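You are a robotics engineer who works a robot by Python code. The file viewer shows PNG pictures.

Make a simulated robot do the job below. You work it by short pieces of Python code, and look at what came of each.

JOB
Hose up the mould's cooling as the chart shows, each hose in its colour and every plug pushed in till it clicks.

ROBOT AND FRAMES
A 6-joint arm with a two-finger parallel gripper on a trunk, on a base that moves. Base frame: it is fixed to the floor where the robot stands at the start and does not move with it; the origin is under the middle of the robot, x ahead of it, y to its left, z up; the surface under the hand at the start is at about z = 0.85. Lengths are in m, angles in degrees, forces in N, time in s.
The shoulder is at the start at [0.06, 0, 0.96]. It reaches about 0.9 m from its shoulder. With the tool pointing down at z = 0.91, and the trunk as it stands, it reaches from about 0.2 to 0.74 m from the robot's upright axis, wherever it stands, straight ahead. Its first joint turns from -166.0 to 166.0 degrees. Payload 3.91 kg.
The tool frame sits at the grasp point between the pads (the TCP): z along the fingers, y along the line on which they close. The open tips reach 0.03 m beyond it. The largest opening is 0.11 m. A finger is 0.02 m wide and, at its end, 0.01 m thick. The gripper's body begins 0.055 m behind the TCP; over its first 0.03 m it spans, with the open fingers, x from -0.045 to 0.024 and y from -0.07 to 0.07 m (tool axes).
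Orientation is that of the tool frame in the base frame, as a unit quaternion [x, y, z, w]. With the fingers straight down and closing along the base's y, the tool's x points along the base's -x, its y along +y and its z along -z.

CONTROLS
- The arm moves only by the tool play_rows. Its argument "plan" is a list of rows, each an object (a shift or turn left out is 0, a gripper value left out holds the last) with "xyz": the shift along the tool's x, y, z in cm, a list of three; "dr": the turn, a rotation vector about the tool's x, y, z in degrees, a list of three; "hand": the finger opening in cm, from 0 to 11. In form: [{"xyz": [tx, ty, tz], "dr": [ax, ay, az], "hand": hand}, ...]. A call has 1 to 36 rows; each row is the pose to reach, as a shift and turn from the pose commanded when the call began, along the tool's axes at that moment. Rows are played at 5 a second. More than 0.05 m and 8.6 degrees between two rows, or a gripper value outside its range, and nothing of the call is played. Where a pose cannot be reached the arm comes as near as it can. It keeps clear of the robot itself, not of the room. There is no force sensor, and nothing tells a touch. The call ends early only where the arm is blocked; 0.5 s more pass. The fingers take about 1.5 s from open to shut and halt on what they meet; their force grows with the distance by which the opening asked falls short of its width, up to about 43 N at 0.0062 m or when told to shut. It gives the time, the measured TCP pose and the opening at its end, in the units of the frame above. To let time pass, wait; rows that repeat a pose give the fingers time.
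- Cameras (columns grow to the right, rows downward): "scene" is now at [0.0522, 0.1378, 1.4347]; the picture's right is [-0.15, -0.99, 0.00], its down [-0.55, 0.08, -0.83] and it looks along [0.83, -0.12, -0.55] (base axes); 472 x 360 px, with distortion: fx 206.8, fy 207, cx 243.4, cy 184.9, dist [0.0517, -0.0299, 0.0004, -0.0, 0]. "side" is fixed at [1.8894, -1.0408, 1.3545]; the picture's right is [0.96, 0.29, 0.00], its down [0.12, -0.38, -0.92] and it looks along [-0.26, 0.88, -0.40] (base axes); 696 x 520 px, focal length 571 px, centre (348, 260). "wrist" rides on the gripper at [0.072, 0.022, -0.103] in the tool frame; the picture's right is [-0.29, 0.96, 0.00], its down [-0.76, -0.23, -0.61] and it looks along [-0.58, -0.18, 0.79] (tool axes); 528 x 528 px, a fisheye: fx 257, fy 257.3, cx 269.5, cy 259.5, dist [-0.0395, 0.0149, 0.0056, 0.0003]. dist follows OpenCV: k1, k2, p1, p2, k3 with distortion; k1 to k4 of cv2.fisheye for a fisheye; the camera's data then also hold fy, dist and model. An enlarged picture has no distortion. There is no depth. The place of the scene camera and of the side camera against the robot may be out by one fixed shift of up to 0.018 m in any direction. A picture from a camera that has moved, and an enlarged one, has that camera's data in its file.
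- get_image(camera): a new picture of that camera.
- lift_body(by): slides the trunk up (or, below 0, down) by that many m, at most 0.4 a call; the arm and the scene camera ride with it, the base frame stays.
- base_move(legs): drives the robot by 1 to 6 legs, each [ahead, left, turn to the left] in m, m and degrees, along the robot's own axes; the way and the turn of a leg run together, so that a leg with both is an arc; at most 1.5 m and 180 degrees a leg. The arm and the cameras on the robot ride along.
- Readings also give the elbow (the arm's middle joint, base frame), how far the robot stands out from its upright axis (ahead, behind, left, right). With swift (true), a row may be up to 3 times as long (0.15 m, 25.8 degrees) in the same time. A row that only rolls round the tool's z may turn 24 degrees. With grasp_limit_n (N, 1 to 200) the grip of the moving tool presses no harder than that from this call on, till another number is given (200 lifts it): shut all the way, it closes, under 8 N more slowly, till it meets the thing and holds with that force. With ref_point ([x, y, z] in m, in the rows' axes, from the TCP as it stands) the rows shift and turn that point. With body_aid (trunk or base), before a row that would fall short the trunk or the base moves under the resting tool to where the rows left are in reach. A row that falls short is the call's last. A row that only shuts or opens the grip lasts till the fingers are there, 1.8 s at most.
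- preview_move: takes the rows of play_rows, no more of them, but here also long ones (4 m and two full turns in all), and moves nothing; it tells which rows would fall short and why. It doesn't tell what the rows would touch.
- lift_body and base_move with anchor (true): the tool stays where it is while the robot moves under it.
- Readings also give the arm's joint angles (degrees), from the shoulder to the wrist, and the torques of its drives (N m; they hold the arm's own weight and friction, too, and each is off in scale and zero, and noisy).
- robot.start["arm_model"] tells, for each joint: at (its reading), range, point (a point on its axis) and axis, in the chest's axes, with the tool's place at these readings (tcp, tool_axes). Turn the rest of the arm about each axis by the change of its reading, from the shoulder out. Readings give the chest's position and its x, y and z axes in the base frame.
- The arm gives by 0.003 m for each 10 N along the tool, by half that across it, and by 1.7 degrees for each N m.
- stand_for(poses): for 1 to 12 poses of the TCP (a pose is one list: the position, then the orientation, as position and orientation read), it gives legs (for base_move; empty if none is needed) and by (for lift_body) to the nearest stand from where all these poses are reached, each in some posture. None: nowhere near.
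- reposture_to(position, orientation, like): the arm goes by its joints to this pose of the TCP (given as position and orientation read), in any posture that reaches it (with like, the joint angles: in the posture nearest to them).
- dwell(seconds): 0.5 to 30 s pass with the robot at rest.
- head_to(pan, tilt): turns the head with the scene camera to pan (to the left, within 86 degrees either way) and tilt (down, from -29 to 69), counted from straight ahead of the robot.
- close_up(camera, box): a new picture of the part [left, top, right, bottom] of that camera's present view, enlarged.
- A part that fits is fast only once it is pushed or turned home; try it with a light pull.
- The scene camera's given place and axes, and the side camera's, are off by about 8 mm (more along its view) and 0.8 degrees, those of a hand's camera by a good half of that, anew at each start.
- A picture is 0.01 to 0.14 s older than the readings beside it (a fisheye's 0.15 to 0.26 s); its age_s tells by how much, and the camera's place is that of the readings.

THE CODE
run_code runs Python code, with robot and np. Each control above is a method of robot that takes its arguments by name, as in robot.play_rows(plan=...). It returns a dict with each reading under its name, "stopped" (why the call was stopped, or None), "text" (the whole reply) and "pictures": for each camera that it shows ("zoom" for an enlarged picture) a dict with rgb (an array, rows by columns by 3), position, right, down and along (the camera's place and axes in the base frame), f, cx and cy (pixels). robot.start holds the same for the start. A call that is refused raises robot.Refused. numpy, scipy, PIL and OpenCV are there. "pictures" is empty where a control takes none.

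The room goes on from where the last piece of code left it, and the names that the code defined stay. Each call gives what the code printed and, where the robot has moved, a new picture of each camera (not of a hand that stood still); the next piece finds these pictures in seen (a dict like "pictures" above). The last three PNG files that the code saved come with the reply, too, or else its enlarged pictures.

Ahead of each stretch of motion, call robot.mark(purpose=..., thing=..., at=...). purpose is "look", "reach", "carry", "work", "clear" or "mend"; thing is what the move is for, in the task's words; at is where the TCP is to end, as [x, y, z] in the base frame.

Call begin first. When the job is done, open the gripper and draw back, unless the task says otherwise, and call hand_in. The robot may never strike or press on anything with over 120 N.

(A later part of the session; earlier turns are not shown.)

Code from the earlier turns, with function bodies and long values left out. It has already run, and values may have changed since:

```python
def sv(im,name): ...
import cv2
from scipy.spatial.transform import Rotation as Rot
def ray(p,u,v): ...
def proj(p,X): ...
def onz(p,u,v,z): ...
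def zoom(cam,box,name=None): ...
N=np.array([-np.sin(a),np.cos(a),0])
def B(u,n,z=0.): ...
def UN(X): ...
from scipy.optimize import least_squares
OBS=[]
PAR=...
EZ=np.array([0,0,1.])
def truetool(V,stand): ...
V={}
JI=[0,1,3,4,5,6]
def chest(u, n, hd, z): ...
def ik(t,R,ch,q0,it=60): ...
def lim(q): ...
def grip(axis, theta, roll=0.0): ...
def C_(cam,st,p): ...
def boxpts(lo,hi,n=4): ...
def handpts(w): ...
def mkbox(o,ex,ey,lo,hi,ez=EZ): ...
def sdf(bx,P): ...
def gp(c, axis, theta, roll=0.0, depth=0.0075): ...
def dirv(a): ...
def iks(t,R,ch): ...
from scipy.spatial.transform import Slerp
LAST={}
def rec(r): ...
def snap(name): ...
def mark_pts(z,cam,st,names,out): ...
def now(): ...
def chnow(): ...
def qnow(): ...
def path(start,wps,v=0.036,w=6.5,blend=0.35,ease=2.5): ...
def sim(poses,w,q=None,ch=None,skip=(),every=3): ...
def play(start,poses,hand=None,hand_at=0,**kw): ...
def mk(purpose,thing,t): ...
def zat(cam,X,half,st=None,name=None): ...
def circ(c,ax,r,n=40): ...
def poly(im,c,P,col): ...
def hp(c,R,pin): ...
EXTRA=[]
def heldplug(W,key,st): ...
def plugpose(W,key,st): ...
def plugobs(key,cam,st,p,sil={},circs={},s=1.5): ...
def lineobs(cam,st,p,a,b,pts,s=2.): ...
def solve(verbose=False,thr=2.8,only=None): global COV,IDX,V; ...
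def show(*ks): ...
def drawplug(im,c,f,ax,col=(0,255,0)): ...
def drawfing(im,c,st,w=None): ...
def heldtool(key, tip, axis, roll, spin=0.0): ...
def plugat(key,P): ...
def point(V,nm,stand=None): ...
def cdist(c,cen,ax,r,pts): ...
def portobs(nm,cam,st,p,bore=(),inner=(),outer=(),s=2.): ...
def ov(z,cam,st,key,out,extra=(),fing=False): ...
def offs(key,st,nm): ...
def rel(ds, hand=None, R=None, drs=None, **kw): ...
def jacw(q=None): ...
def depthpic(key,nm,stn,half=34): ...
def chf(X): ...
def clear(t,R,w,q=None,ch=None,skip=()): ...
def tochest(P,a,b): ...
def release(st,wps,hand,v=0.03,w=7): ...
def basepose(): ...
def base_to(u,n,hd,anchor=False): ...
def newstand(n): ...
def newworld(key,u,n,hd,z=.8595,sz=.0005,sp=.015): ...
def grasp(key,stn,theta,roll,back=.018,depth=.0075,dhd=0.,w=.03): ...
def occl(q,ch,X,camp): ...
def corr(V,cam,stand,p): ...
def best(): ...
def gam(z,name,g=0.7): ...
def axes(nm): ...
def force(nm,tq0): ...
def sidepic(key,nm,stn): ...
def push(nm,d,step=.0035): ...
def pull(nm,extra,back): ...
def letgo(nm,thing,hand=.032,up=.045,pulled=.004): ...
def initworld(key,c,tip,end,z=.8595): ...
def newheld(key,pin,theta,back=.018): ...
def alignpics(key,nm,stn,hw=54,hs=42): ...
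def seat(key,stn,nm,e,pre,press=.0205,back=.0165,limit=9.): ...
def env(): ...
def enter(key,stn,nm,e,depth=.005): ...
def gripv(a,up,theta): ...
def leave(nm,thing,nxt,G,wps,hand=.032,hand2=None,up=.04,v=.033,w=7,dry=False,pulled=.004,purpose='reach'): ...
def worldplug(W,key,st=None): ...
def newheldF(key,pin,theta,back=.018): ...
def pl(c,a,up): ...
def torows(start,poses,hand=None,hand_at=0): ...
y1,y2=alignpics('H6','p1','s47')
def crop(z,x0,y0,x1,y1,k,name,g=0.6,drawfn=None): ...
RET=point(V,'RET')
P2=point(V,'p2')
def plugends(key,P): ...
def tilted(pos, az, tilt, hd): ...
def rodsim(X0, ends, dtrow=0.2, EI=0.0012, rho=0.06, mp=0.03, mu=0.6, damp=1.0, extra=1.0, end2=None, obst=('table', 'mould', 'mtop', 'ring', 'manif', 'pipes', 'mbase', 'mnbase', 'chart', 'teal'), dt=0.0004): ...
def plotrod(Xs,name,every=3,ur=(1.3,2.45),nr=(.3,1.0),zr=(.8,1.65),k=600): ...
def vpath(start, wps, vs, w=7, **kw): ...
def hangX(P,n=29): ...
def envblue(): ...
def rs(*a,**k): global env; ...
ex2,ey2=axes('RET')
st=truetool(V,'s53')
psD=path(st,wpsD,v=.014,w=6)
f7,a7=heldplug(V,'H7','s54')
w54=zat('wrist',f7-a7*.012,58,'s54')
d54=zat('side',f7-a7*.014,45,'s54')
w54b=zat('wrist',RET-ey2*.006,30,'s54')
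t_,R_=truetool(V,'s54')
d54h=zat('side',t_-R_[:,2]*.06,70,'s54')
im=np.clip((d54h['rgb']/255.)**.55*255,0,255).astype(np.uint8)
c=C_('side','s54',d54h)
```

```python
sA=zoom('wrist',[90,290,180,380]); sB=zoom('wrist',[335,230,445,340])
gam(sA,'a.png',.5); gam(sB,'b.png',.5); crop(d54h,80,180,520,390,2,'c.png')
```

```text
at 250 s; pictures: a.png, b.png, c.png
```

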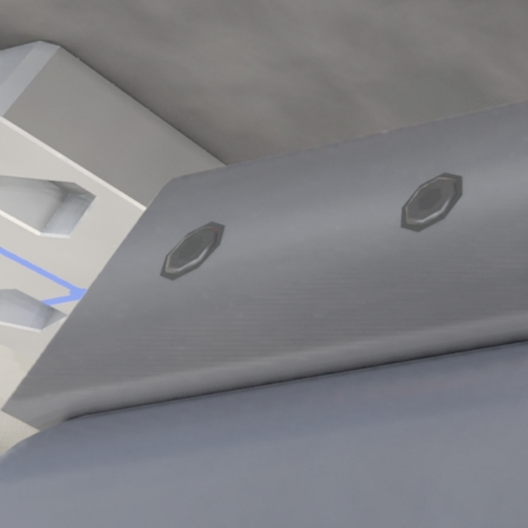

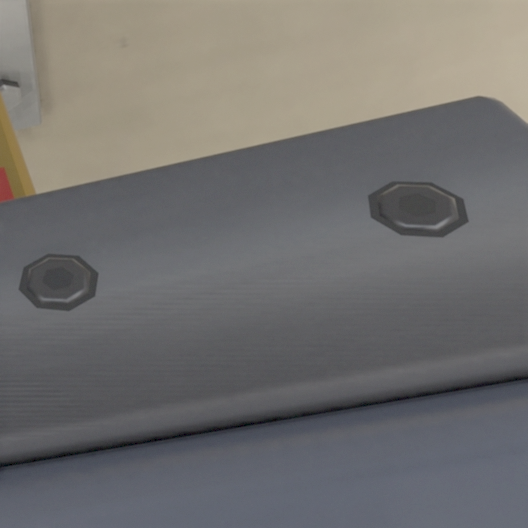

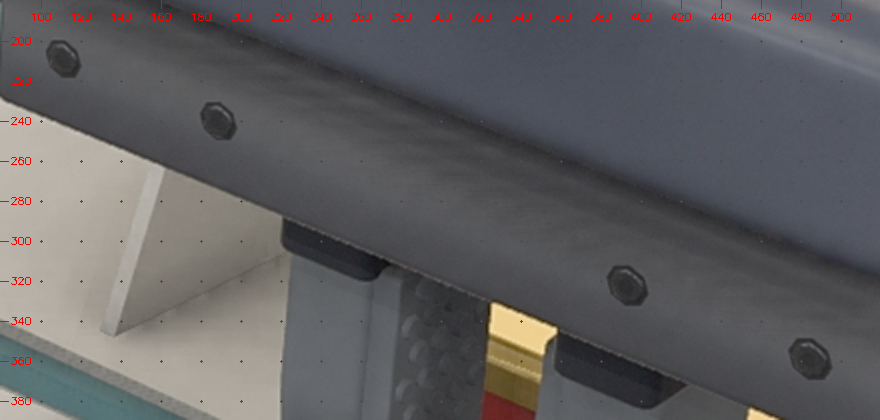

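```python
PAR['scr']=(np.array([.022,.055,.031,-.066]),np.ones(4)*.005); V['scr']=PAR['scr'][0].copy()
def screwobs(cam,st,p,lst,s=1.):
    p={k:v for k,v in p.items() if k!='rgb'}
    def fn(W):
        c=corr(W,cam,st,p); t,R=truetool(W,st); a=W['scr']
        return np.concatenate([(proj(c,t+R@np.array([sx*a[0],sy*a[1 if outer else 2],a[3]]))-np.array(uv))/s for sx,sy,outer,uv in lst])
    EXTRA.append(('screws '+cam+' '+st,fn))
screwobs('wrist','s54',sA,[(1,-1,0,(432,202)),(1,-1,1,(193,250.5))],s=6); screwobs('wrist','s54',sB,[(1,1,1,(418,209)),(1,1,0,(59,282))],s=6)
screwobs('side','s54',d54h,[(1,1,1,(111,209)),(1,1,0,(188.5,240)),(1,-1,0,(393.5,322.5)),(1,-1,1,(484.5,359))],s=1.)
screwobs('side','s47',y2,[(-1,1,1,(233,283)),(-1,1,0,(120,172))],s=2.)
PAR['H7b']=(V['H7'].copy(),np.array([.001,.0003,.0007,.03,.02])); V['H7b']=V['H7'].copy()
plugobs('H7b','wrist','s54',w54,sil={'sleeve':[(162,206),(186,254)],'fer':[(169,150),(178,170),(257,120),(264,143)]},circs={'fer0':[(190,185),(205,187),(240,177),(262,158)]})
plugobs('H7b','wrist','s54',w54b,sil={'nose':[(194,268),(214,322)],'sleeve':[(88,160),(114,220)]},circs={'front':[(140,252),(190,262.5),(230,257.5),(262,246)],'tip':[(240,346),(262,348.5)]},s=2.5)
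portobs('RET','wrist','s54',w54b,bore=[(212.5,333),(220,350),(232,359),(255,364.5),(272,363)],inner=[(184,345),(192,314),(200,375),(245,389),(275,386)],outer=[(140,352),(160,299),(152,390),(200,421),(245,426),(285,420)],s=2.5)
portobs('RET','side','s54',d54,outer=[(511,179),(518,196)],s=2.)
solve(only=['H7b','w_s54','scr']); show('H7b','w_s54','scr'); e=offs('H7b','s54','RET')
ov(w54b,'wrist','s54','H7b','a.png',extra=['RET']); ov(w54,'wrist','s54','H7b','b.png',extra=['RET'])
```

```text
rms 0.906
   screws side s47 [-0.5  3.4 -1.1  3.3]
H7b [-0.0179 -0.0004  0.0252  0.0834 -0.0065] +- [0.0004 0.0001 0.0005 0.0115 0.0042]
w_s54 [-0.0002  0.0002 -0.0011  0.0027 -0.0002  0.0005] +- [0.0002 0.0002 0.0002 0.0017 0.0013 0.0014]
scr [ 0.0221  0.0462  0.0254 -0.0651] +- [0.0002 0.0001 0.0001 0.0002]
nose - port: right, in, up (mm) [ 0.03 -1.96  0.52] +- [0.18 0.49 0.52] axis right/up (deg) [-0.06 -0.14] +- [0.26 0.66]
at 250 s; pictures: a.png, b.png
```

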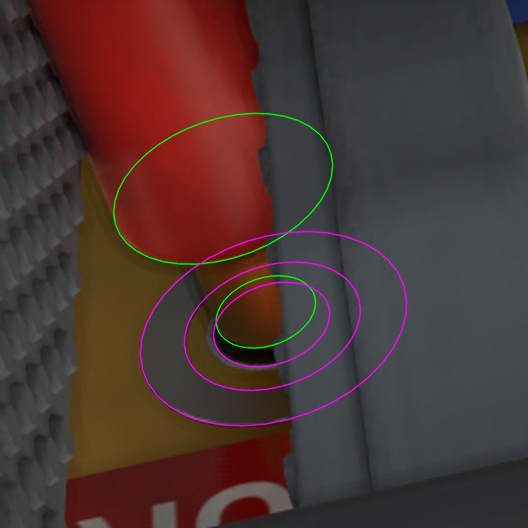

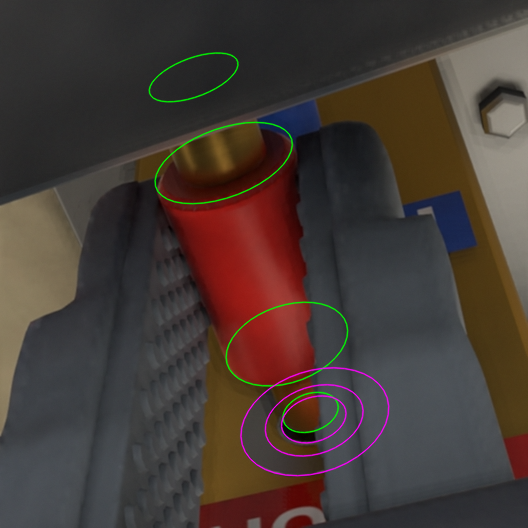

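```python
tq0=np.array(LAST['joint torques'])[JI]
t_,R_=truetool(V,'s54'); lat=-e[2]*EZ*.8-e[0]*ex2
mk('work','plug into RETURN',t_+ey2*.016)
rel([lat+ey2*x for x in(.001,.003,.005,.007)],R=R_)
force('RET',tq0); newstand('s55'); w55=zat('wrist',RET-ey2*.006,30,'s55'); gam(w55,'a.png'); t_,R_=truetool(V,'s55'); d55=zat('side',t_-R_[:,2]*.06,70,'s55'); crop(d55,80,180,520,390,2,'b.png')
f_,a_=heldplug(V,'H7b','s55'); d=f_-RET; print(np.array([d@ex2,d@ey2,d[2]])*1000)
```

```text
t 251.3 cam [1.8483 0.7401 0.9932] tcp [1.85   0.7404 0.9917] grip 0.0161 tq [-2.03, -17.33, 0.02, -5.88, 0.6, 0.01, -0.02]
force right,in,up [-1.7  6.8 -0.2]
s55 tool from cam [ 1.9476 -0.4132  0.9932] reading [1.9492, -0.4139, 0.9917] dR [-0.0642 -0.0304 -0.208 ]
[ 0.9419 -9.956   1.054 ]
at 251 s; pictures: scene, wrist, side, a.png, b.png
```

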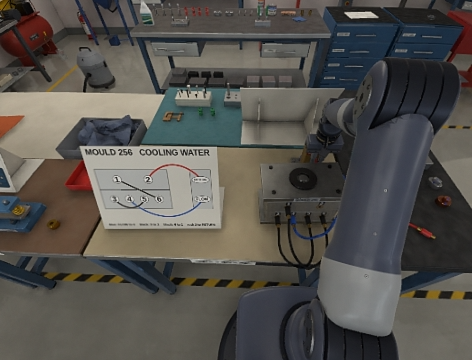

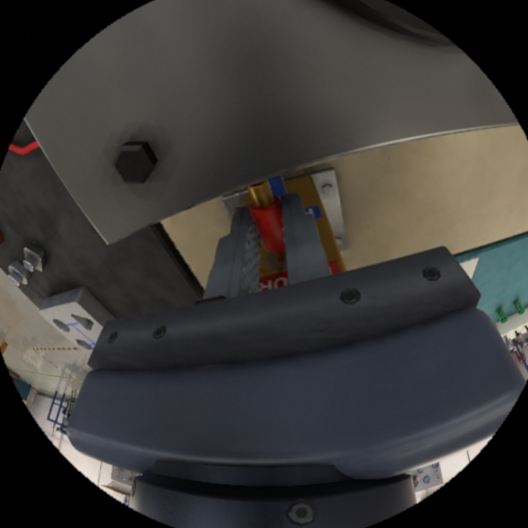

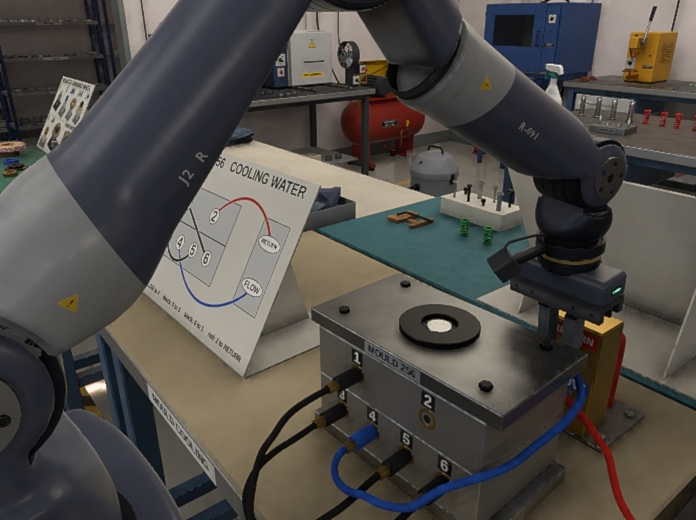

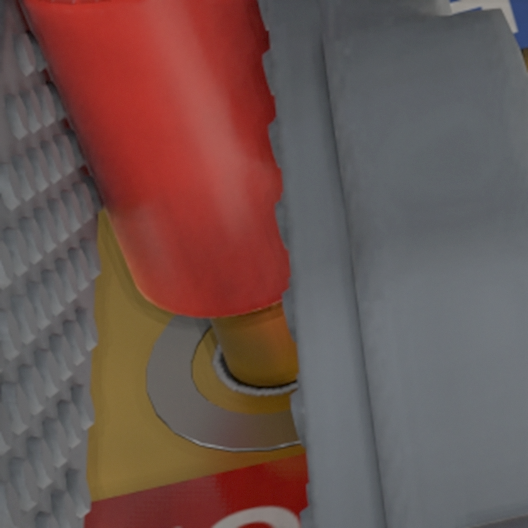

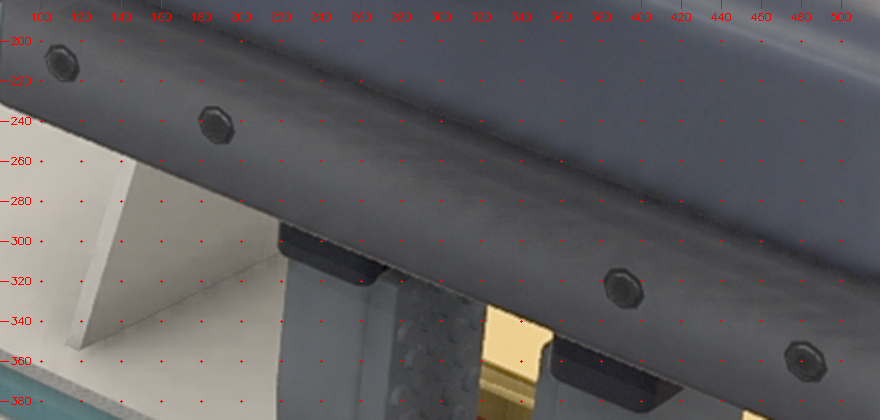

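```python
screwobs('side','s55',d55,[(1,1,1,(110.5,211)),(1,1,0,(187.5,242)),(1,-1,0,(391.5,323.5)),(1,-1,1,(482,360))],s=1.)
portobs('RET','wrist','s55',w55,inner=[(191,370),(248,412)],outer=[(146,377),(165,420),(245,450),(295,444)],s=2.5)
solve(only=['w_s55']); e=offs('H7b','s55','RET'); ov(w55,'wrist','s55','H7b','a.png',extra=['RET'])
```

```text
rms 0.715
nose - port: right, in, up (mm) [ 0.51  2.66 -0.62] +- [0.11 0.23 0.2 ] axis right/up (deg) [ 0.21 -0.71] +- [0.07 0.07]
at 251 s; pictures: a.png
```

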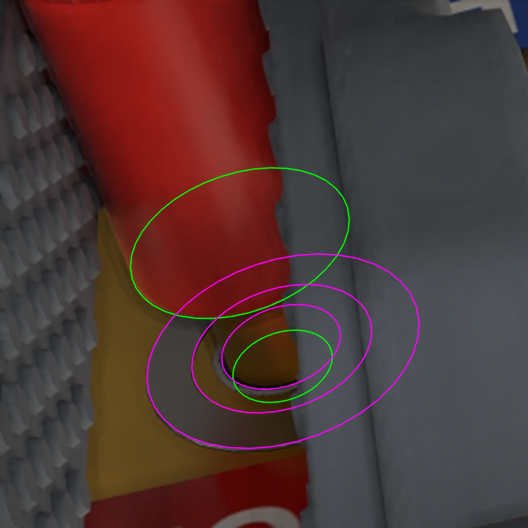

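```python
push('RET',.022); force('RET',tq0); newstand('s56'); w56=zat('wrist',RET-ey2*.008,36,'s56'); gam(w56,'a.png'); t_,R_=truetool(V,'s56'); d56=zat('side',t_-R_[:,2]*.06,70,'s56'); crop(d56,80,180,520,390,2,'b.png')
f_,a_=heldplug(V,'H7b','s56'); d=f_-RET; print(np.array([d@ex2,d@ey2,d[2]])*1000)
```

```text
t 252.9 cam [1.8495 0.7499 0.9912] tcp [1.851  0.7506 0.9928] grip 0.0161 tq [-4.6, -19.28, -0.13, -13.1, 1.44, -4.59, -0.02]
force right,in,up [-2.7 29.3 -3.2]
s56 tool from cam [ 1.9541 -0.4058  0.9912] reading [1.9557, -0.406, 0.9928] dR [ 0.043  -0.1448 -0.0432]
[ 1.9008 -0.4587  0.2224]
at 253 s; pictures: scene, wrist, side, a.png, b.png
```

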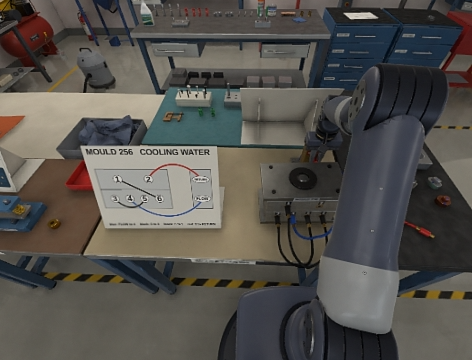

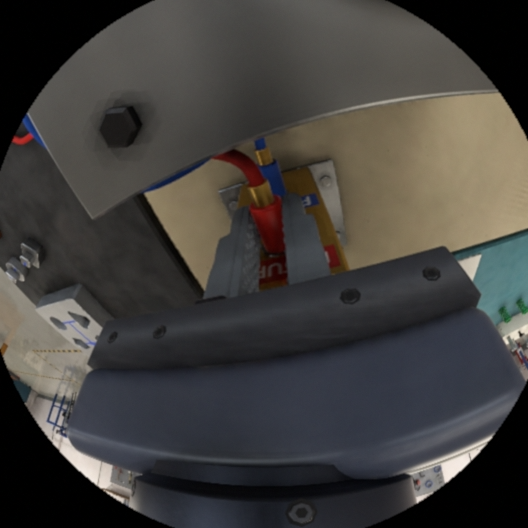

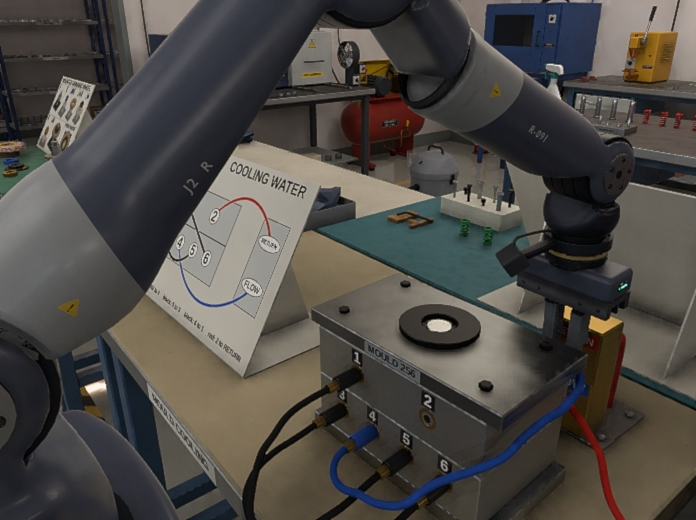

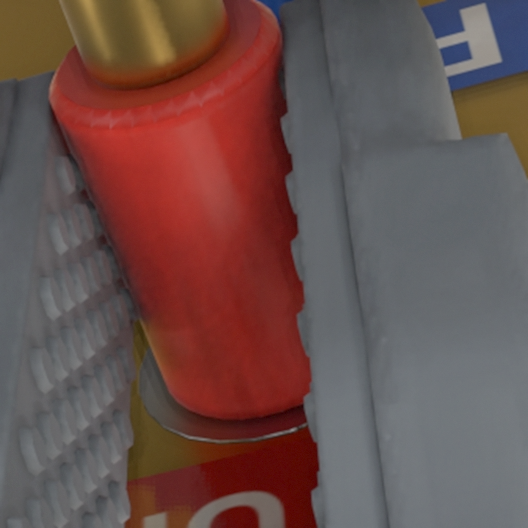

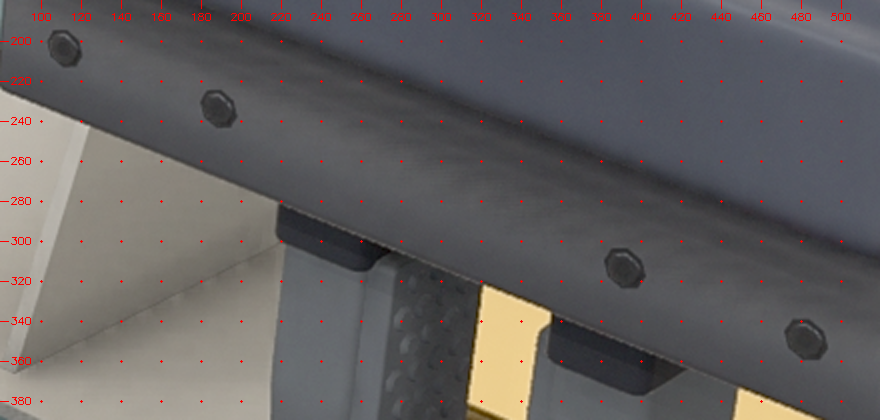

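```python
def flush(z,cam,stn,nm,front,outer,file,sil={}):
    # gap between the sleeve's front and the port, with the plug on the port's axis
    c=C_(cam,stn,z); X=point(V,nm); ex_,ey_=axes(nm); g=V['ringM' if nm[0]=='p' else 'ring']
    def res(x):
        Xp=X+c['right']*x[0]+c['down']*x[1]
        return np.r_[cdist(c,Xp-ey_*g[3],ey_,g[2],outer),cdist(c,Xp-ey_*x[2],ey_,V['rad'][1],front)]
    r=least_squares(res,[0,0,0],x_scale=.001); im=np.clip((z['rgb']/255.)**.7*255,0,255).astype(np.uint8); Xp=X+c['right']*r.x[0]+c['down']*r.x[1]
    drawplug(im,c,Xp,-ey_*-1); poly(im,c,circ(Xp-ey_*g[3],ey_,g[2]),(255,0,255)); sv(im,file); print('gap mm',round(r.x[2]*1000,2),'shift',np.round(r.x[:2]*1000,1),np.round(r.fun,1))
flush(w56,'wrist','s56','RET',[(185,408),(235,420),(270,415),(300,404)],[(139,380),(155,418),(200,439),(240,441),(300,428)],'c.png')
pull('RET',0,.0175); force('RET',tq0); newstand('s57'); w57=zat('wrist',RET-ey2*.008,36,'s57'); gam(w57,'a.png')
f_,a_=heldplug(V,'H7b','s57'); d=f_-RET; print(np.array([d@ex2,d@ey2,d[2]])*1000)
```

```text
gap mm -0.01 shift [-1.6  0.3] [ 0.3  1.   0.3 -0.1 -0.5 -1.3 -0.7  0.1  1.1]
t 254.0 cam [1.8484 0.7492 0.9917] tcp [1.8503 0.7509 0.9919] grip 0.0161 tq [-0.79, -16.94, 0.11, -0.52, 0.45, 2.75, -0.22]
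force right,in,up [-2.1 -7.5  2.1]
s57 tool from cam [ 1.9528 -0.4057  0.9917] reading [1.9553, -0.4053, 0.9919] dR [-0.0398  0.0131  0.0048]
[1.0689 0.1932 0.6775]
at 254 s; pictures: scene, wrist, side, c.png, a.png
```

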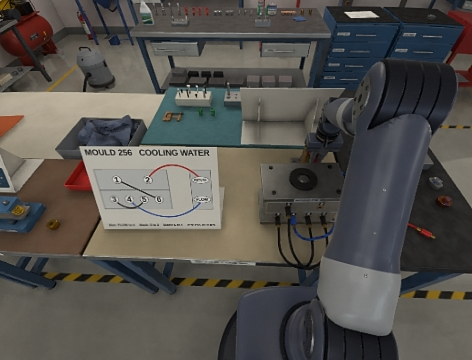

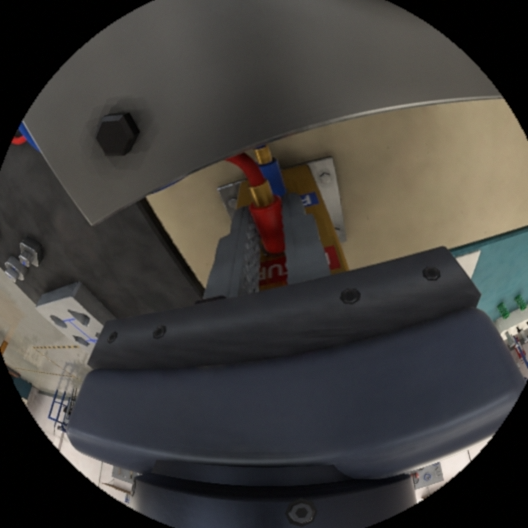

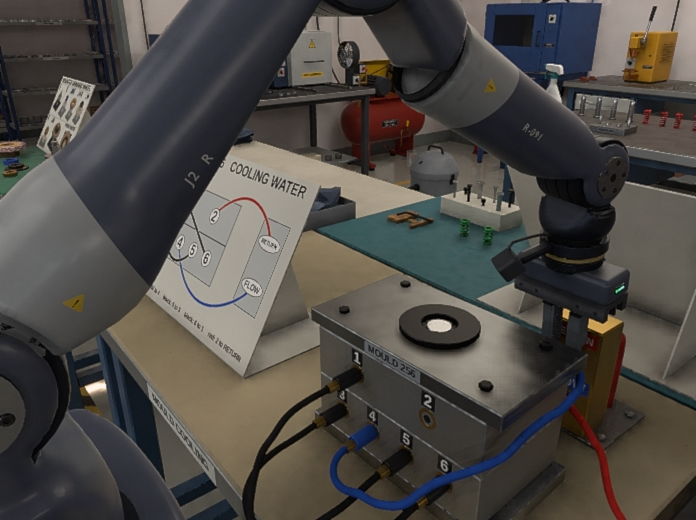

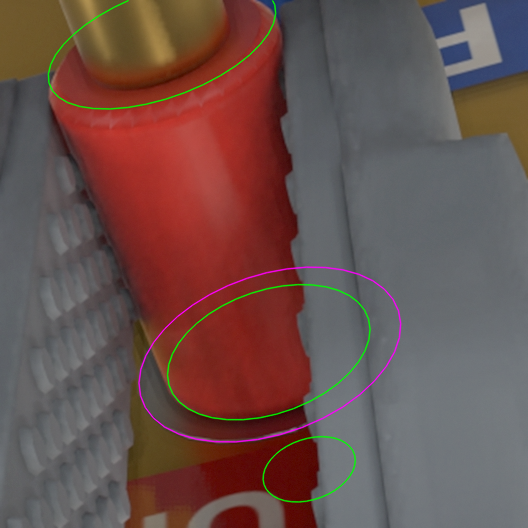

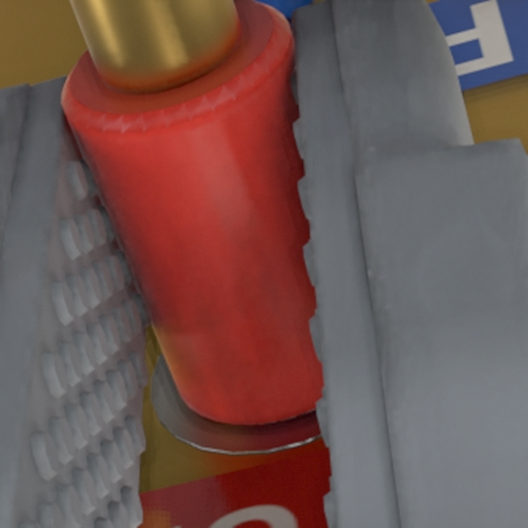

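```python
flush(w57,'wrist','s57','RET',[(198,411),(248,424),(285,418),(314,407)],[(152,388),(168,428),(213,449),(253,451),(315,437)],'c.png')
zt=zoom('scene',[395,205,461,255],'a.png'); zsd=zoom('side',[520,330,696,462]); gam(zsd,'b.png')
```

```text
gap mm 0.63 shift [-0.6  1.1] [ 0.8 -0.2 -0.1  0.2  0.3 -0.3 -0.9  0.2  0.8]
at 254 s; pictures: c.png, a.png, b.png
```

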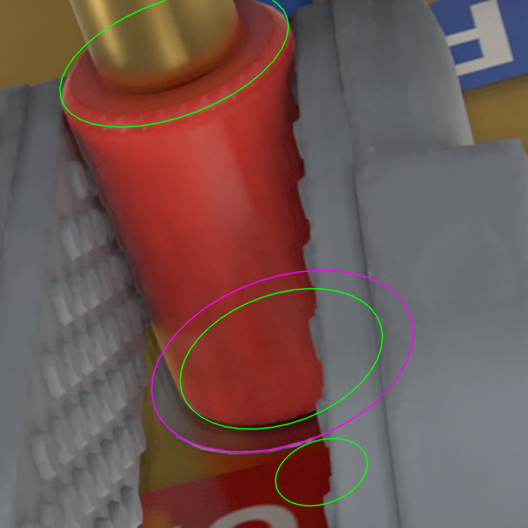

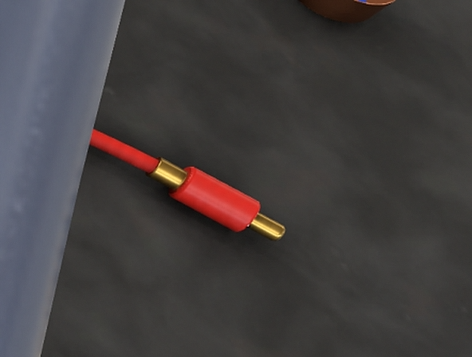

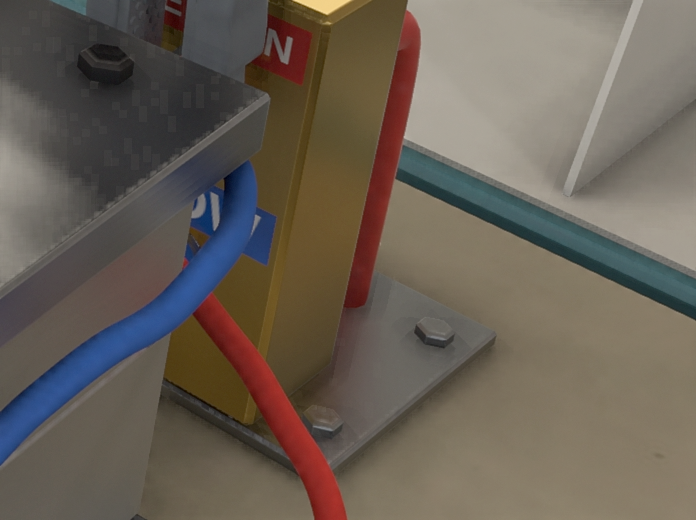

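```python
newworld('WT',2.22,.53,-35); c=C_('scene',None,zt); initworld('WT',c,(284,234),(156,169)); print(V['WT'],np.degrees(V['WT'][4]), np.linalg.norm(onz(c,284,234,.8595)-onz(c,156,169,.8595)))
cd=C_('side',None,zsd)
for px in[(190,275),(260,380),(325,490)]:
    oo,d=ray(cd,*px); print([UN(oo+d*((B(0,n_)-oo)@N)/(d@N)) for n_ in(.70,.68,.66)])
ch=chnow(); f,ax=worldplug(V,'WT'); ex,ey=axes('p2')
for th in(70,75,80):
    newheldF('H8',np.array([0,0,.022]),th)
    for k,P in dict(G2=heldtool('H8',f+ax*.0139,ax,180),P2=heldtool('H8',P2+ey*.0139,ey,180),P2r=heldtool('H8',P2+ey*.0139,ey,188),P2rr=heldtool('H8',P2+ey*.0139,ey,195),pre=heldtool('H8',P2-ey*.011,ey,188)).items():
        s=iks(*P,ch); print(th,k,UN(P[0]),[np.round(q).astype(int).tolist() for q in s if abs(q[3])<100][:2],clear(*P,.018,s[0],ch)[:3] if s else '')
```

```text
[ 2.2285  0.5054  0.8595  0.     -0.6322] -36.22507802788508 0.056155330972427156
[array([1.8903, 0.7   , 0.9523]), array([1.9001, 0.68  , 0.9675]), array([1.9098, 0.66  , 0.9828])]
[array([1.9147, 0.7   , 0.9314]), array([1.9234, 0.68  , 0.9475]), array([1.9322, 0.66  , 0.9636])]
[array([1.9373, 0.7   , 0.9088]), array([1.9451, 0.68  , 0.9257]), array([1.953 , 0.66  , 0.9427])]
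70 G2 [2.2079 0.5205 0.8802] [[48, 65, 68, -27, 47, -82]] [(-0.0014, 'table', 'hand'), (0.0511, 'frame', 'hand'), (0.1103, 'leg', 'hand')]
70 P2 [1.8285 0.5182 0.9892] [[18, 23, 126, 29, 14, 133]] [(0.0059, 'mould', 'hand'), (0.0147, 'mtop', 'hand'), (0.03, 'ring', 'hand')]
70 P2r [1.8314 0.5183 0.989 ] [[24, 25, 124, 45, 22, 116]] [(0.0059, 'mould', 'hand'), (0.0143, 'mtop', 'hand'), (0.0295, 'ring', 'hand')]
70 P2rr [1.8339 0.5184 0.9885] [[28, 27, 122, 50, 30, 109]] [(0.0059, 'mould', 'hand'), (0.0143, 'mtop', 'hand'), (0.0293, 'ring', 'hand')]
70 pre [1.8323 0.4935 0.989 ] [[26, 23, 128, 48, 22, 110]] [(0.0308, 'mould', 'hand'), (0.0392, 'mtop', 'hand'), (0.0543, 'ring', 'hand')]
75 G2 [2.2094 0.5194 0.8808] [[50, 64, 67, -20, 47, -90]] [(-0.0008, 'table', 'hand'), (0.0504, 'frame', 'hand'), (0.11, 'leg', 'hand')]
75 P2 [1.8284 0.5201 0.9898] [[16, 24, 122, 14, 20, 149]] [(0.0063, 'mould', 'hand'), (0.0128, 'mtop', 'hand'), (0.0281, 'ring', 'hand')]
75 P2r [1.8314 0.5202 0.9896] [[22, 25, 120, 31, 27, 130]] [(0.0063, 'mould', 'hand'), (0.0122, 'mtop', 'hand'), (0.0274, 'ring', 'hand')]
75 P2rr [1.8339 0.5203 0.989 ] [[27, 28, 118, 38, 33, 121]] [(0.0063, 'mould', 'hand'), (0.0121, 'mtop', 'hand'), (0.0272, 'ring', 'hand')]
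75 pre [1.8323 0.4953 0.9896] [[24, 23, 124, 33, 26, 126]] [(0.0312, 'mould', 'hand'), (0.037, 'mtop', 'hand'), (0.0522, 'ring', 'hand')]
80 G2 [2.2109 0.5183 0.8812] [[52, 64, 66, -13, 48, -97]] [(-0.0001, 'table', 'hand'), (0.0496, 'frame', 'hand'), (0.1099, 'leg', 'hand')]
80 P2 [1.8284 0.5219 0.9902] [[15, 25, 119, 7, 27, 157]] [(0.0068, 'mould', 'hand'), (0.0111, 'mtop', 'hand'), (0.0262, 'ring', 'hand')]
80 P2r [1.8314 0.5221 0.99  ] [[21, 27, 117, 21, 32, 140]] [(0.0068, 'mould', 'hand'), (0.0101, 'mtop', 'hand'), (0.0254, 'ring', 'hand')]
80 P2rr [1.834  0.5221 0.9894] [[25, 29, 115, 30, 38, 130]] [(0.0068, 'mould', 'hand'), (0.01, 'mtop', 'hand'), (0.024, 'ring', 'hand')]
80 pre [1.8323 0.4972 0.99  ] [[23, 24, 121, 23, 31, 137]] [(0.0317, 'mould', 'hand'), (0.035, 'mtop', 'hand'), (0.0493, 'ring', 'hand')]
at 254 s; pictures: none, as the robot has not moved
```

```python
print(V['H5'],V['H5b'])
newheldF('H8',np.array([0,0,.0245]),72)
def byfer(key,u,n,z,hd,roll=180,pitch=0):
    a=dirv(hd)*np.cos(np.radians(pitch))+EZ*np.sin(np.radians(pitch)); return heldtool(key,B(u,n,z)+a*.0555,a,roll)
G2=heldtool('H8',f+ax*.0139,ax,180)
def route(key):
    return [byfer(key,2.165,.53,.915,-45),byfer(key,2.075,.46,.965,-95),byfer(key,1.97,.43,.985,-155,181),byfer(key,1.88,.442,.982,-212,183),byfer(key,1.838,.470,.971,-255,184),heldtool(key,P2-ey*.011,ey,184)]
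psE=path(G2,route('H8'),v=.026,w=7.5); print(len(psE)); qG=[q for q in iks(*G2,ch) if abs(q[3])<100][0]; sim(psE,.017,q=qG,every=3)
rodsim.l=.0178
p0,a0=plugends('H8',G2); cn=B(1.893,.702,.955); nseg=20
X0=np.array([p0+a0*rodsim.l]+[p0+(cn-p0)*i/nseg for i in range(nseg+1)]+[cn+dirv(160)*rodsim.l]); X0[1:-1,2]=.856+(.955-.856)*np.linspace(0,1,nseg+1)**2
Xs=rs(X0,[plugends('H8',P) for P in [G2,G2]+psE],end2=(cn,dirv(150)),damp=3,extra=.6); plotrod(Xs,'a.png',every=3,ur=(1.6,2.3),nr=(.33,.8),zr=(.83,1.1),k=1100)
print(np.round(np.linalg.norm(rodsim.F,axis=1),1))
```

```text
[-0.0126 -0.0017  0.0426  0.7632 -0.0727] [-0.0145 -0.0019  0.045   0.7438 -0.0711]
35
0 [2.2053 0.5204 0.8873] [ 48  63  68 -24  47 -85]  [(0.0057, 'table', 'hand'), (0.0573, 'frame', 'hand')]
3 [2.1719 0.5146 0.9388] [ 46  56  73 -23  54 -75]  [(0.0571, 'table', 'hand'), (0.1024, 'frame', 'hand')]
6 [2.1264 0.4824 0.9626] [ 46  50  81 -19  59 -55]  [(0.081, 'table', 'hand'), (0.1211, 'frame', 'hand')]
9 [2.0809 0.4524 0.983 ] [ 46  44  88 -14  62 -36]  [(0.1014, 'table', 'hand'), (0.1191, 'mtop', 'hand')]
12 [2.0364 0.4376 0.9946] [ 46  39  94  -8  64 -18]  [(0.0967, 'mtop', 'hand'), (0.1129, 'table', 'hand')]
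15 [1.9925 0.43   1.002 ] [ 46  35 100  -1  63   1]  [(0.0816, 'mtop', 'hand'), (0.0998, 'mould', 'hand')]
18 [1.9515 0.4281 1.0068] [ 45  30 106   7  60  19]  [(0.0715, 'mtop', 'hand'), (0.0888, 'ring', 'hand')]
21 [1.9155 0.4362 1.0069] [ 43  27 112  15  55  38]  [(0.0612, 'mtop', 'hand'), (0.0717, 'ring', 'hand')]
24 [1.8815 0.4473 1.0056] [ 40  24 118  23  48  57]  [(0.0548, 'mtop', 'hand'), (0.0612, 'ring', 'hand')]
27 [1.8574 0.4621 1.0019] [ 35  22 123  30  39  77]  [(0.0498, 'mtop', 'hand'), (0.0569, 'ring', 'hand')]
30 [1.8409 0.4799 0.9962] [ 29  21 126  36  29  99]  [(0.0408, 'mould', 'hand'), (0.045, 'mtop', 'hand')]
33 [1.8315 0.4925 0.992 ] [ 23  21 127  35  20 123]  [(0.0322, 'mould', 'hand'), (0.0394, 'mtop', 'hand')]
34 [1.831  0.4934 0.9918] [ 22  21 127  34  19 125]  [(0.0317, 'mould', 'hand'), (0.0391, 'mtop', 'hand')]
rows 35 max joint step 8.9 limit margin 24.6 worst ((0.0057, 'table', 'hand'), 0)
[0.1 0.1 0.2 0.4 0.5 0.4 0.4 0.4 0.4 0.3 0.3 0.3 0.3 0.2 0.2 0.2 0.2 0.2 0.1 0.1 0.1 0.1 0.1 0.2 0.2 0.2 0.2 0.2 0.2 0.2 0.3 0.3 0.3 0.3 0.3 0.3 0.3
 0.3]
at 254 s; pictures: a.png
```

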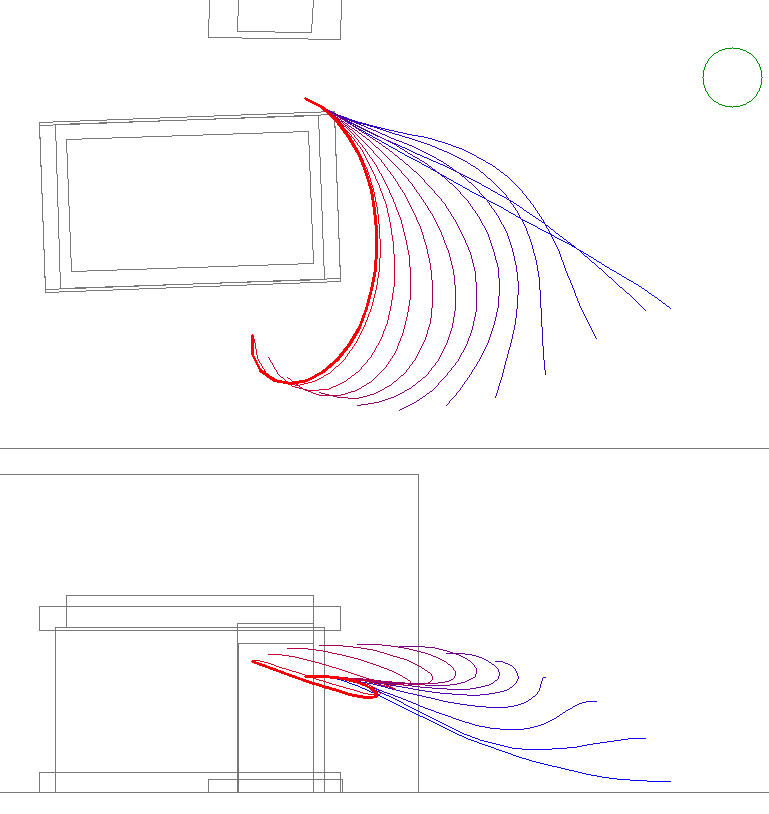

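```python
def gpF(c,axis,theta,pz):
    R=grip(axis,-theta,180)
    return c-R[:,2]*pz,R
Rchk=gpF(f-ax*.018,ax,72,.0245); print(UN(Rchk[0]),UN(G2[0]),np.round(Rchk[1]-G2[1],3))
pre=(G2[0]-G2[1][:,2]*.045,G2[1]); st=best()
Rm=lambda a:Slerp([0,1],Rot.from_matrix([st[1],G2[1]]))([a]).as_matrix()[0]
wps=[(B(1.875,.74,1.085),Rm(.08)),(B(2.08,.61,1.03),Rm(.7)),pre]
leave('RET','red plug in RETURN','red hose free plug',G2,wps,hand=.032,dry=True,pulled=.004,up=.045)
```

```text
[2.2079 0.5205 0.8828] [2.2079 0.5206 0.8828] [[0. 0. 0.]
 [0. 0. 0.]
 [0. 0. 0.]]
0 [1.8518 0.7384 1.0421] [ 11  46  68   0  61 -10]  [(0.0223, 'manif', 'hand'), (0.0355, 'mtop', 'hand')]
3 [1.8998 0.7242 1.0783] [ 15  44  65  -1  69 -22]  [(0.0332, 'mtop', 'hand'), (0.0363, 'ring', 'hand')]
6 [1.9764 0.6757 1.0578] [ 23  45  68  -5  68 -41]  [(0.0466, 'mtop', 'hand'), (0.0654, 'mould', 'hand')]
9 [2.0524 0.6273 1.036 ] [ 31  46  70 -11  66 -59]  [(0.0953, 'mtop', 'hand'), (0.1089, 'ring', 'hand')]
12 [2.1198 0.5823 0.9944] [ 39  50  71 -16  60 -73]  [(0.1121, 'table', 'hand'), (0.1377, 'mtop', 'hand')]
15 [2.1802 0.5402 0.9403] [ 45  57  70 -22  52 -83]  [(0.0585, 'table', 'hand'), (0.1107, 'frame', 'hand')]
17 [2.1966 0.5288 0.9256] [ 47  59  69 -23  51 -86]  [(0.044, 'table', 'hand'), (0.0922, 'frame', 'hand')]
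rows 18 max joint step 6.5 limit margin 46.0 worst ((0.0215, 'mtop', 'hand'), 4)
at 254 s; pictures: none, as the robot has not moved
```

```python
leave('RET','red plug in RETURN','red hose free plug',G2,wps,hand=.032,pulled=.004,up=.045)
newstand('s58'); w58=zat('wrist',f-ax*.015,50,'s58'); ov(w58,'wrist','s58','WT','a.png',fing=True); gam(w58,'b.png')
zsd=zoom('side',[520,290,640,380]); gam(zsd,'c.png')
```

```text
rows 18 max joint step 6.5 limit margin 46.0 worst ((0.0215, 'mtop', 'hand'), 4)
t 260.5 at [2.1951 0.5281 0.9246] err mm [-1.579  -0.6975 -0.9969] deg [-0.84  0.47  0.47] grip 0.0323 q [ 46.6  59.6  68.1 -23.   52.  -86.8]
s58 tool from cam [ 2.1178 -0.7823  0.9246] reading [2.1203, -0.7824, 0.925] dR [-0.008   0.0615 -0.1301]
at 260 s; pictures: scene, wrist, side, a.png, b.png, c.png
```

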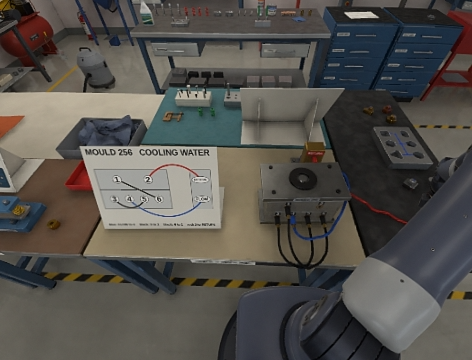

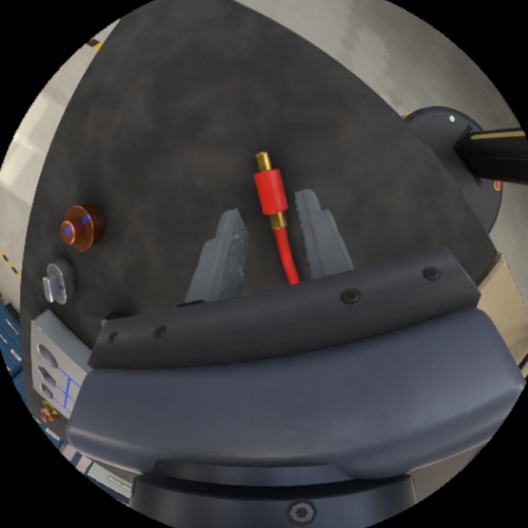

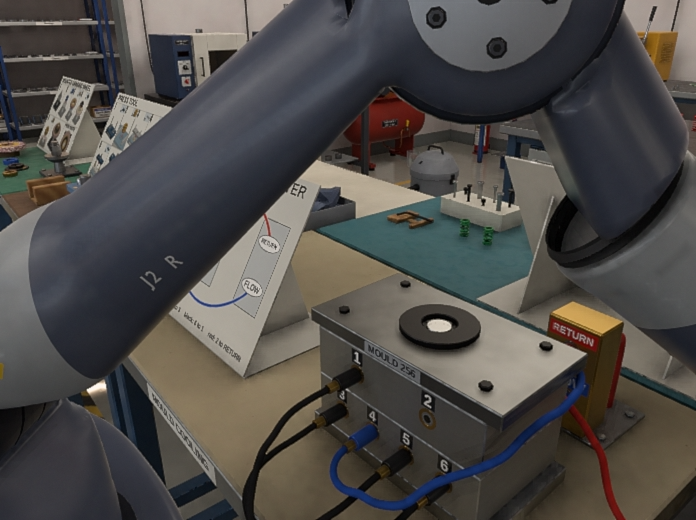

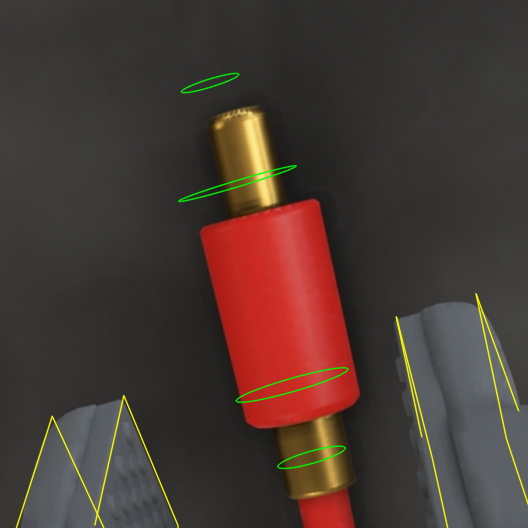

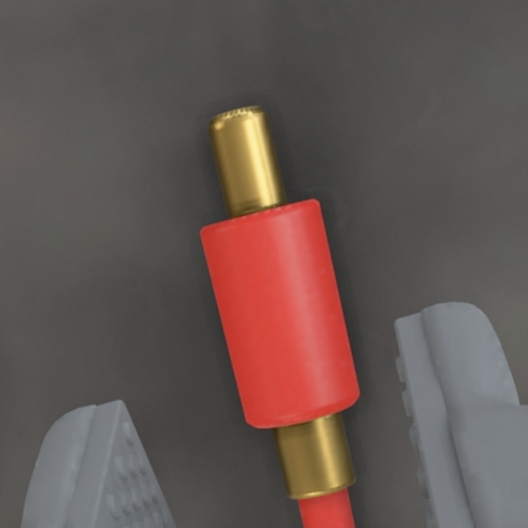

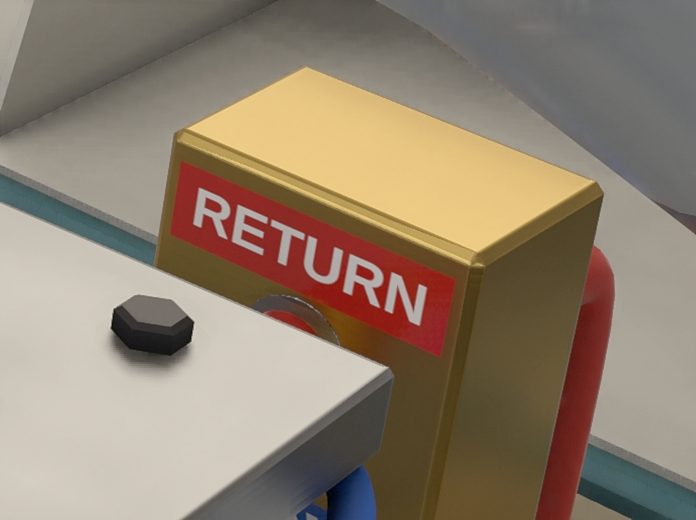

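```python
PAR['WT']=(V['WT'].copy(),np.array([1,1,.003,.015,1]))
plugobs('WT','wrist','s58',w58,sil={'nose':[(210,132),(230,210),(266,117),(285,197)],'sleeve':[(201,240),(244,415),(321,210),(359,392)],'fer':[(275,435),(287,488),(342,420),(354,474)]},circs={'tip':[(236,108)],'end':[(322,496)],'front':[(215,223),(305,199)]})
solve(only=['WT']); show('WT'); ov(w58,'wrist','s58','WT','a.png')
f,ax=worldplug(V,'WT'); print(UN(f),UN(ax))
```

```text
rms 0.631
WT [ 2.2234  0.5066  0.8609 -0.0018 -0.6697] +- [0.0001 0.0001 0.0012 0.0145 0.0037]
[2.2234 0.5066 0.8609] [ 0.784  -0.6208 -0.0018]
at 260 s; pictures: a.png
```

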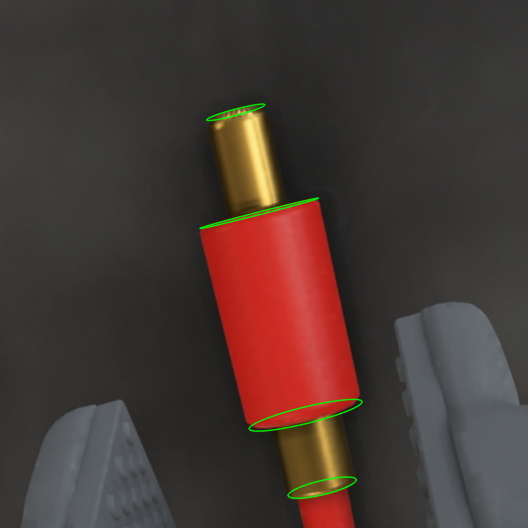

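```python
c_=f-ax*.018; c_[2]=.860; G2=gpF(c_,ax,72,.024); st=truetool(V,'s58'); ps=path(st,[G2],v=.02,ease=2.5); sim(ps,.032,every=0)
rows=torows(st,ps); rows.append(dict(rows[-1])); rows.append(dict(rows[-1],hand=0.0))
mk('reach','red hose free plug',G2[0]); r=rec(robot.play_rows(plan=rows)); print(LAST['grip_width'],UN(np.array(LAST['position'])-G2[0])*1000,UN(now()[0]-G2[0])*1000,LAST['joint torques'])
newheldF('H8',np.array([0,0,.024]),72); newstand('s59'); f8,a8=heldplug(V,'H8','s59'); w59=zat('wrist',f8-a8*.012,58,'s59'); ov(w59,'wrist','s59','H8','a.png')
```

```text
rows 5 max joint step 1.7 limit margin 53.7 worst ((0.0012, 'table', 'hand'), 4)
0.0165 [1.9493 0.0146 1.6611] [-0.599  -0.9704 -0.1906] [0.67, -19.4, 0.46, -4.48, -0.34, 0.18, -0.06]
s59 tool from cam [ 2.1206 -0.7922  0.8826] reading [2.1233, -0.7928, 0.8845] dR [-0.0744 -0.1561  0.0848]
at 263 s; pictures: scene, wrist, side, a.png
```

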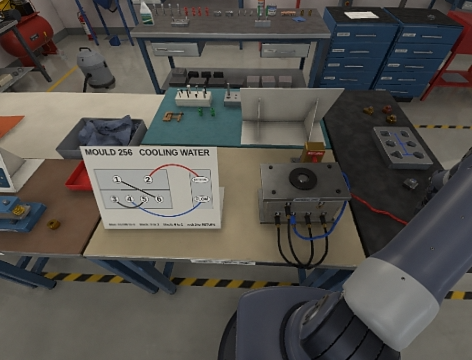

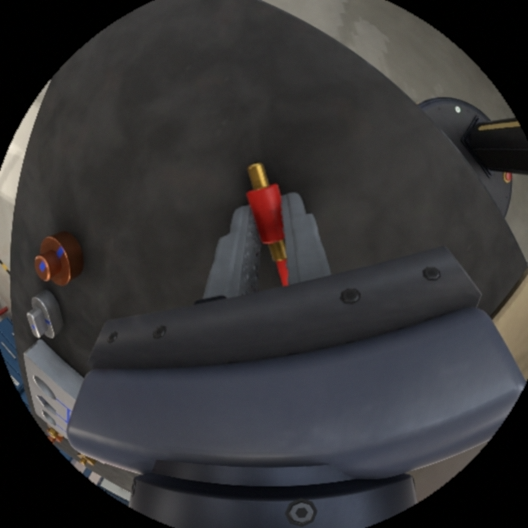

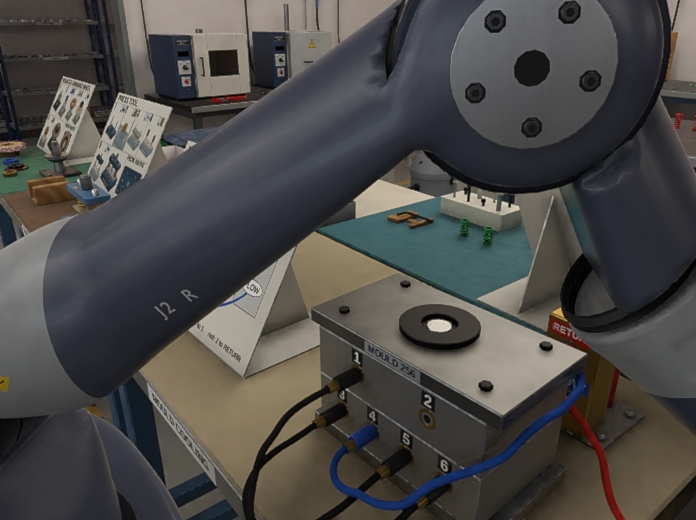

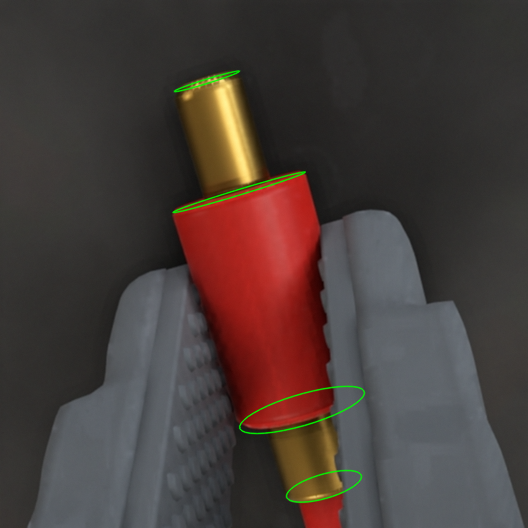

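```python
st=truetool(V,'s59')
def route(key):
    return [byfer(key,2.165,.53,.91,-46),byfer(key,2.075,.465,.962,-95),byfer(key,1.97,.435,.982,-155,181),byfer(key,1.88,.445,.980,-212,183),byfer(key,1.838,.468,.971,-255,184),heldtool(key,P2-ey*.012,ey,184)]
psE=path(st,route('H8'),v=.026,w=7.4); print(len(psE)); sim(psE,.017,every=0)
print(robot.preview_move(plan=torows(st,psE))['text'][:600])
print(robot.preview_move(plan=torows(st,psE[:-1]+[heldtool('H8',P2+ey*.026,ey,184)]))['text'][:600])
```

```text
35
rows 35 max joint step 8.9 limit margin 24.7 worst ((0.0064, 'table', 'hand'), 0)
every row is in reach
every row is in reach
at 263 s; pictures: scene, wrist, side
```

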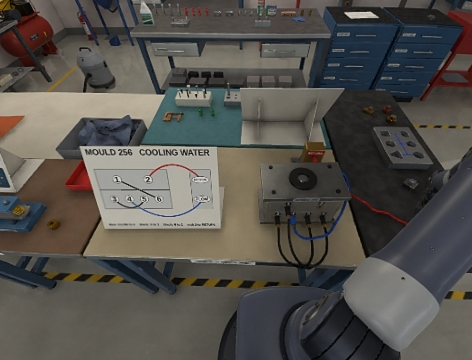

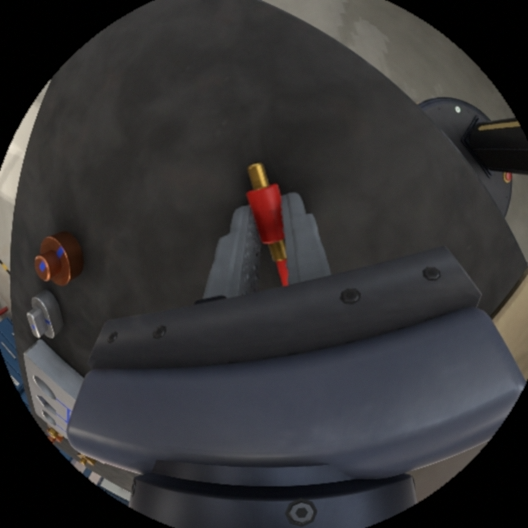

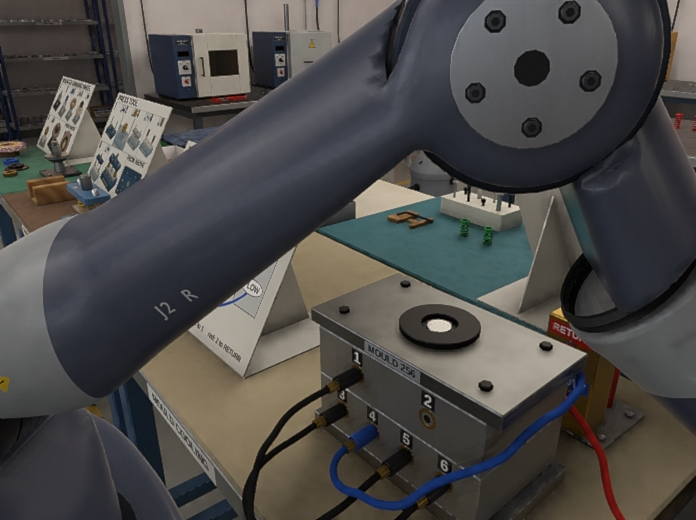

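```python
mk('carry','red plug to port 2',psE[-1][0]); play(st,psE)
y1,y2=alignpics('H8','p2','s60',hw=56,hs=46)
y3=zat('wrist',P2-ey*.006,32,'s60'); ov(y3,'wrist','s60','H8','c.png',extra=['p2']); print(LAST['joint torques'])
```

```text
t 270.7 at [1.8304 0.4898 0.9891] err mm [-0.597  -2.7273 -2.1479] deg [0.18 0.26 0.42] grip 0.0165 q [ 22.9  21.8 127.2  35.8  19.5 122.6]
s60 tool from cam [ 1.7935 -0.6112  0.9891] reading [1.7959, -0.6113, 0.9901] dR [0.012  0.0435 0.0211]
port in side pic [493.8086 165.2745]
[0.99, -8.28, -0.26, -2.78, 0.08, -0.02, -0.04]
at 271 s; pictures: scene, wrist, side, a.png, b.png, c.png
```

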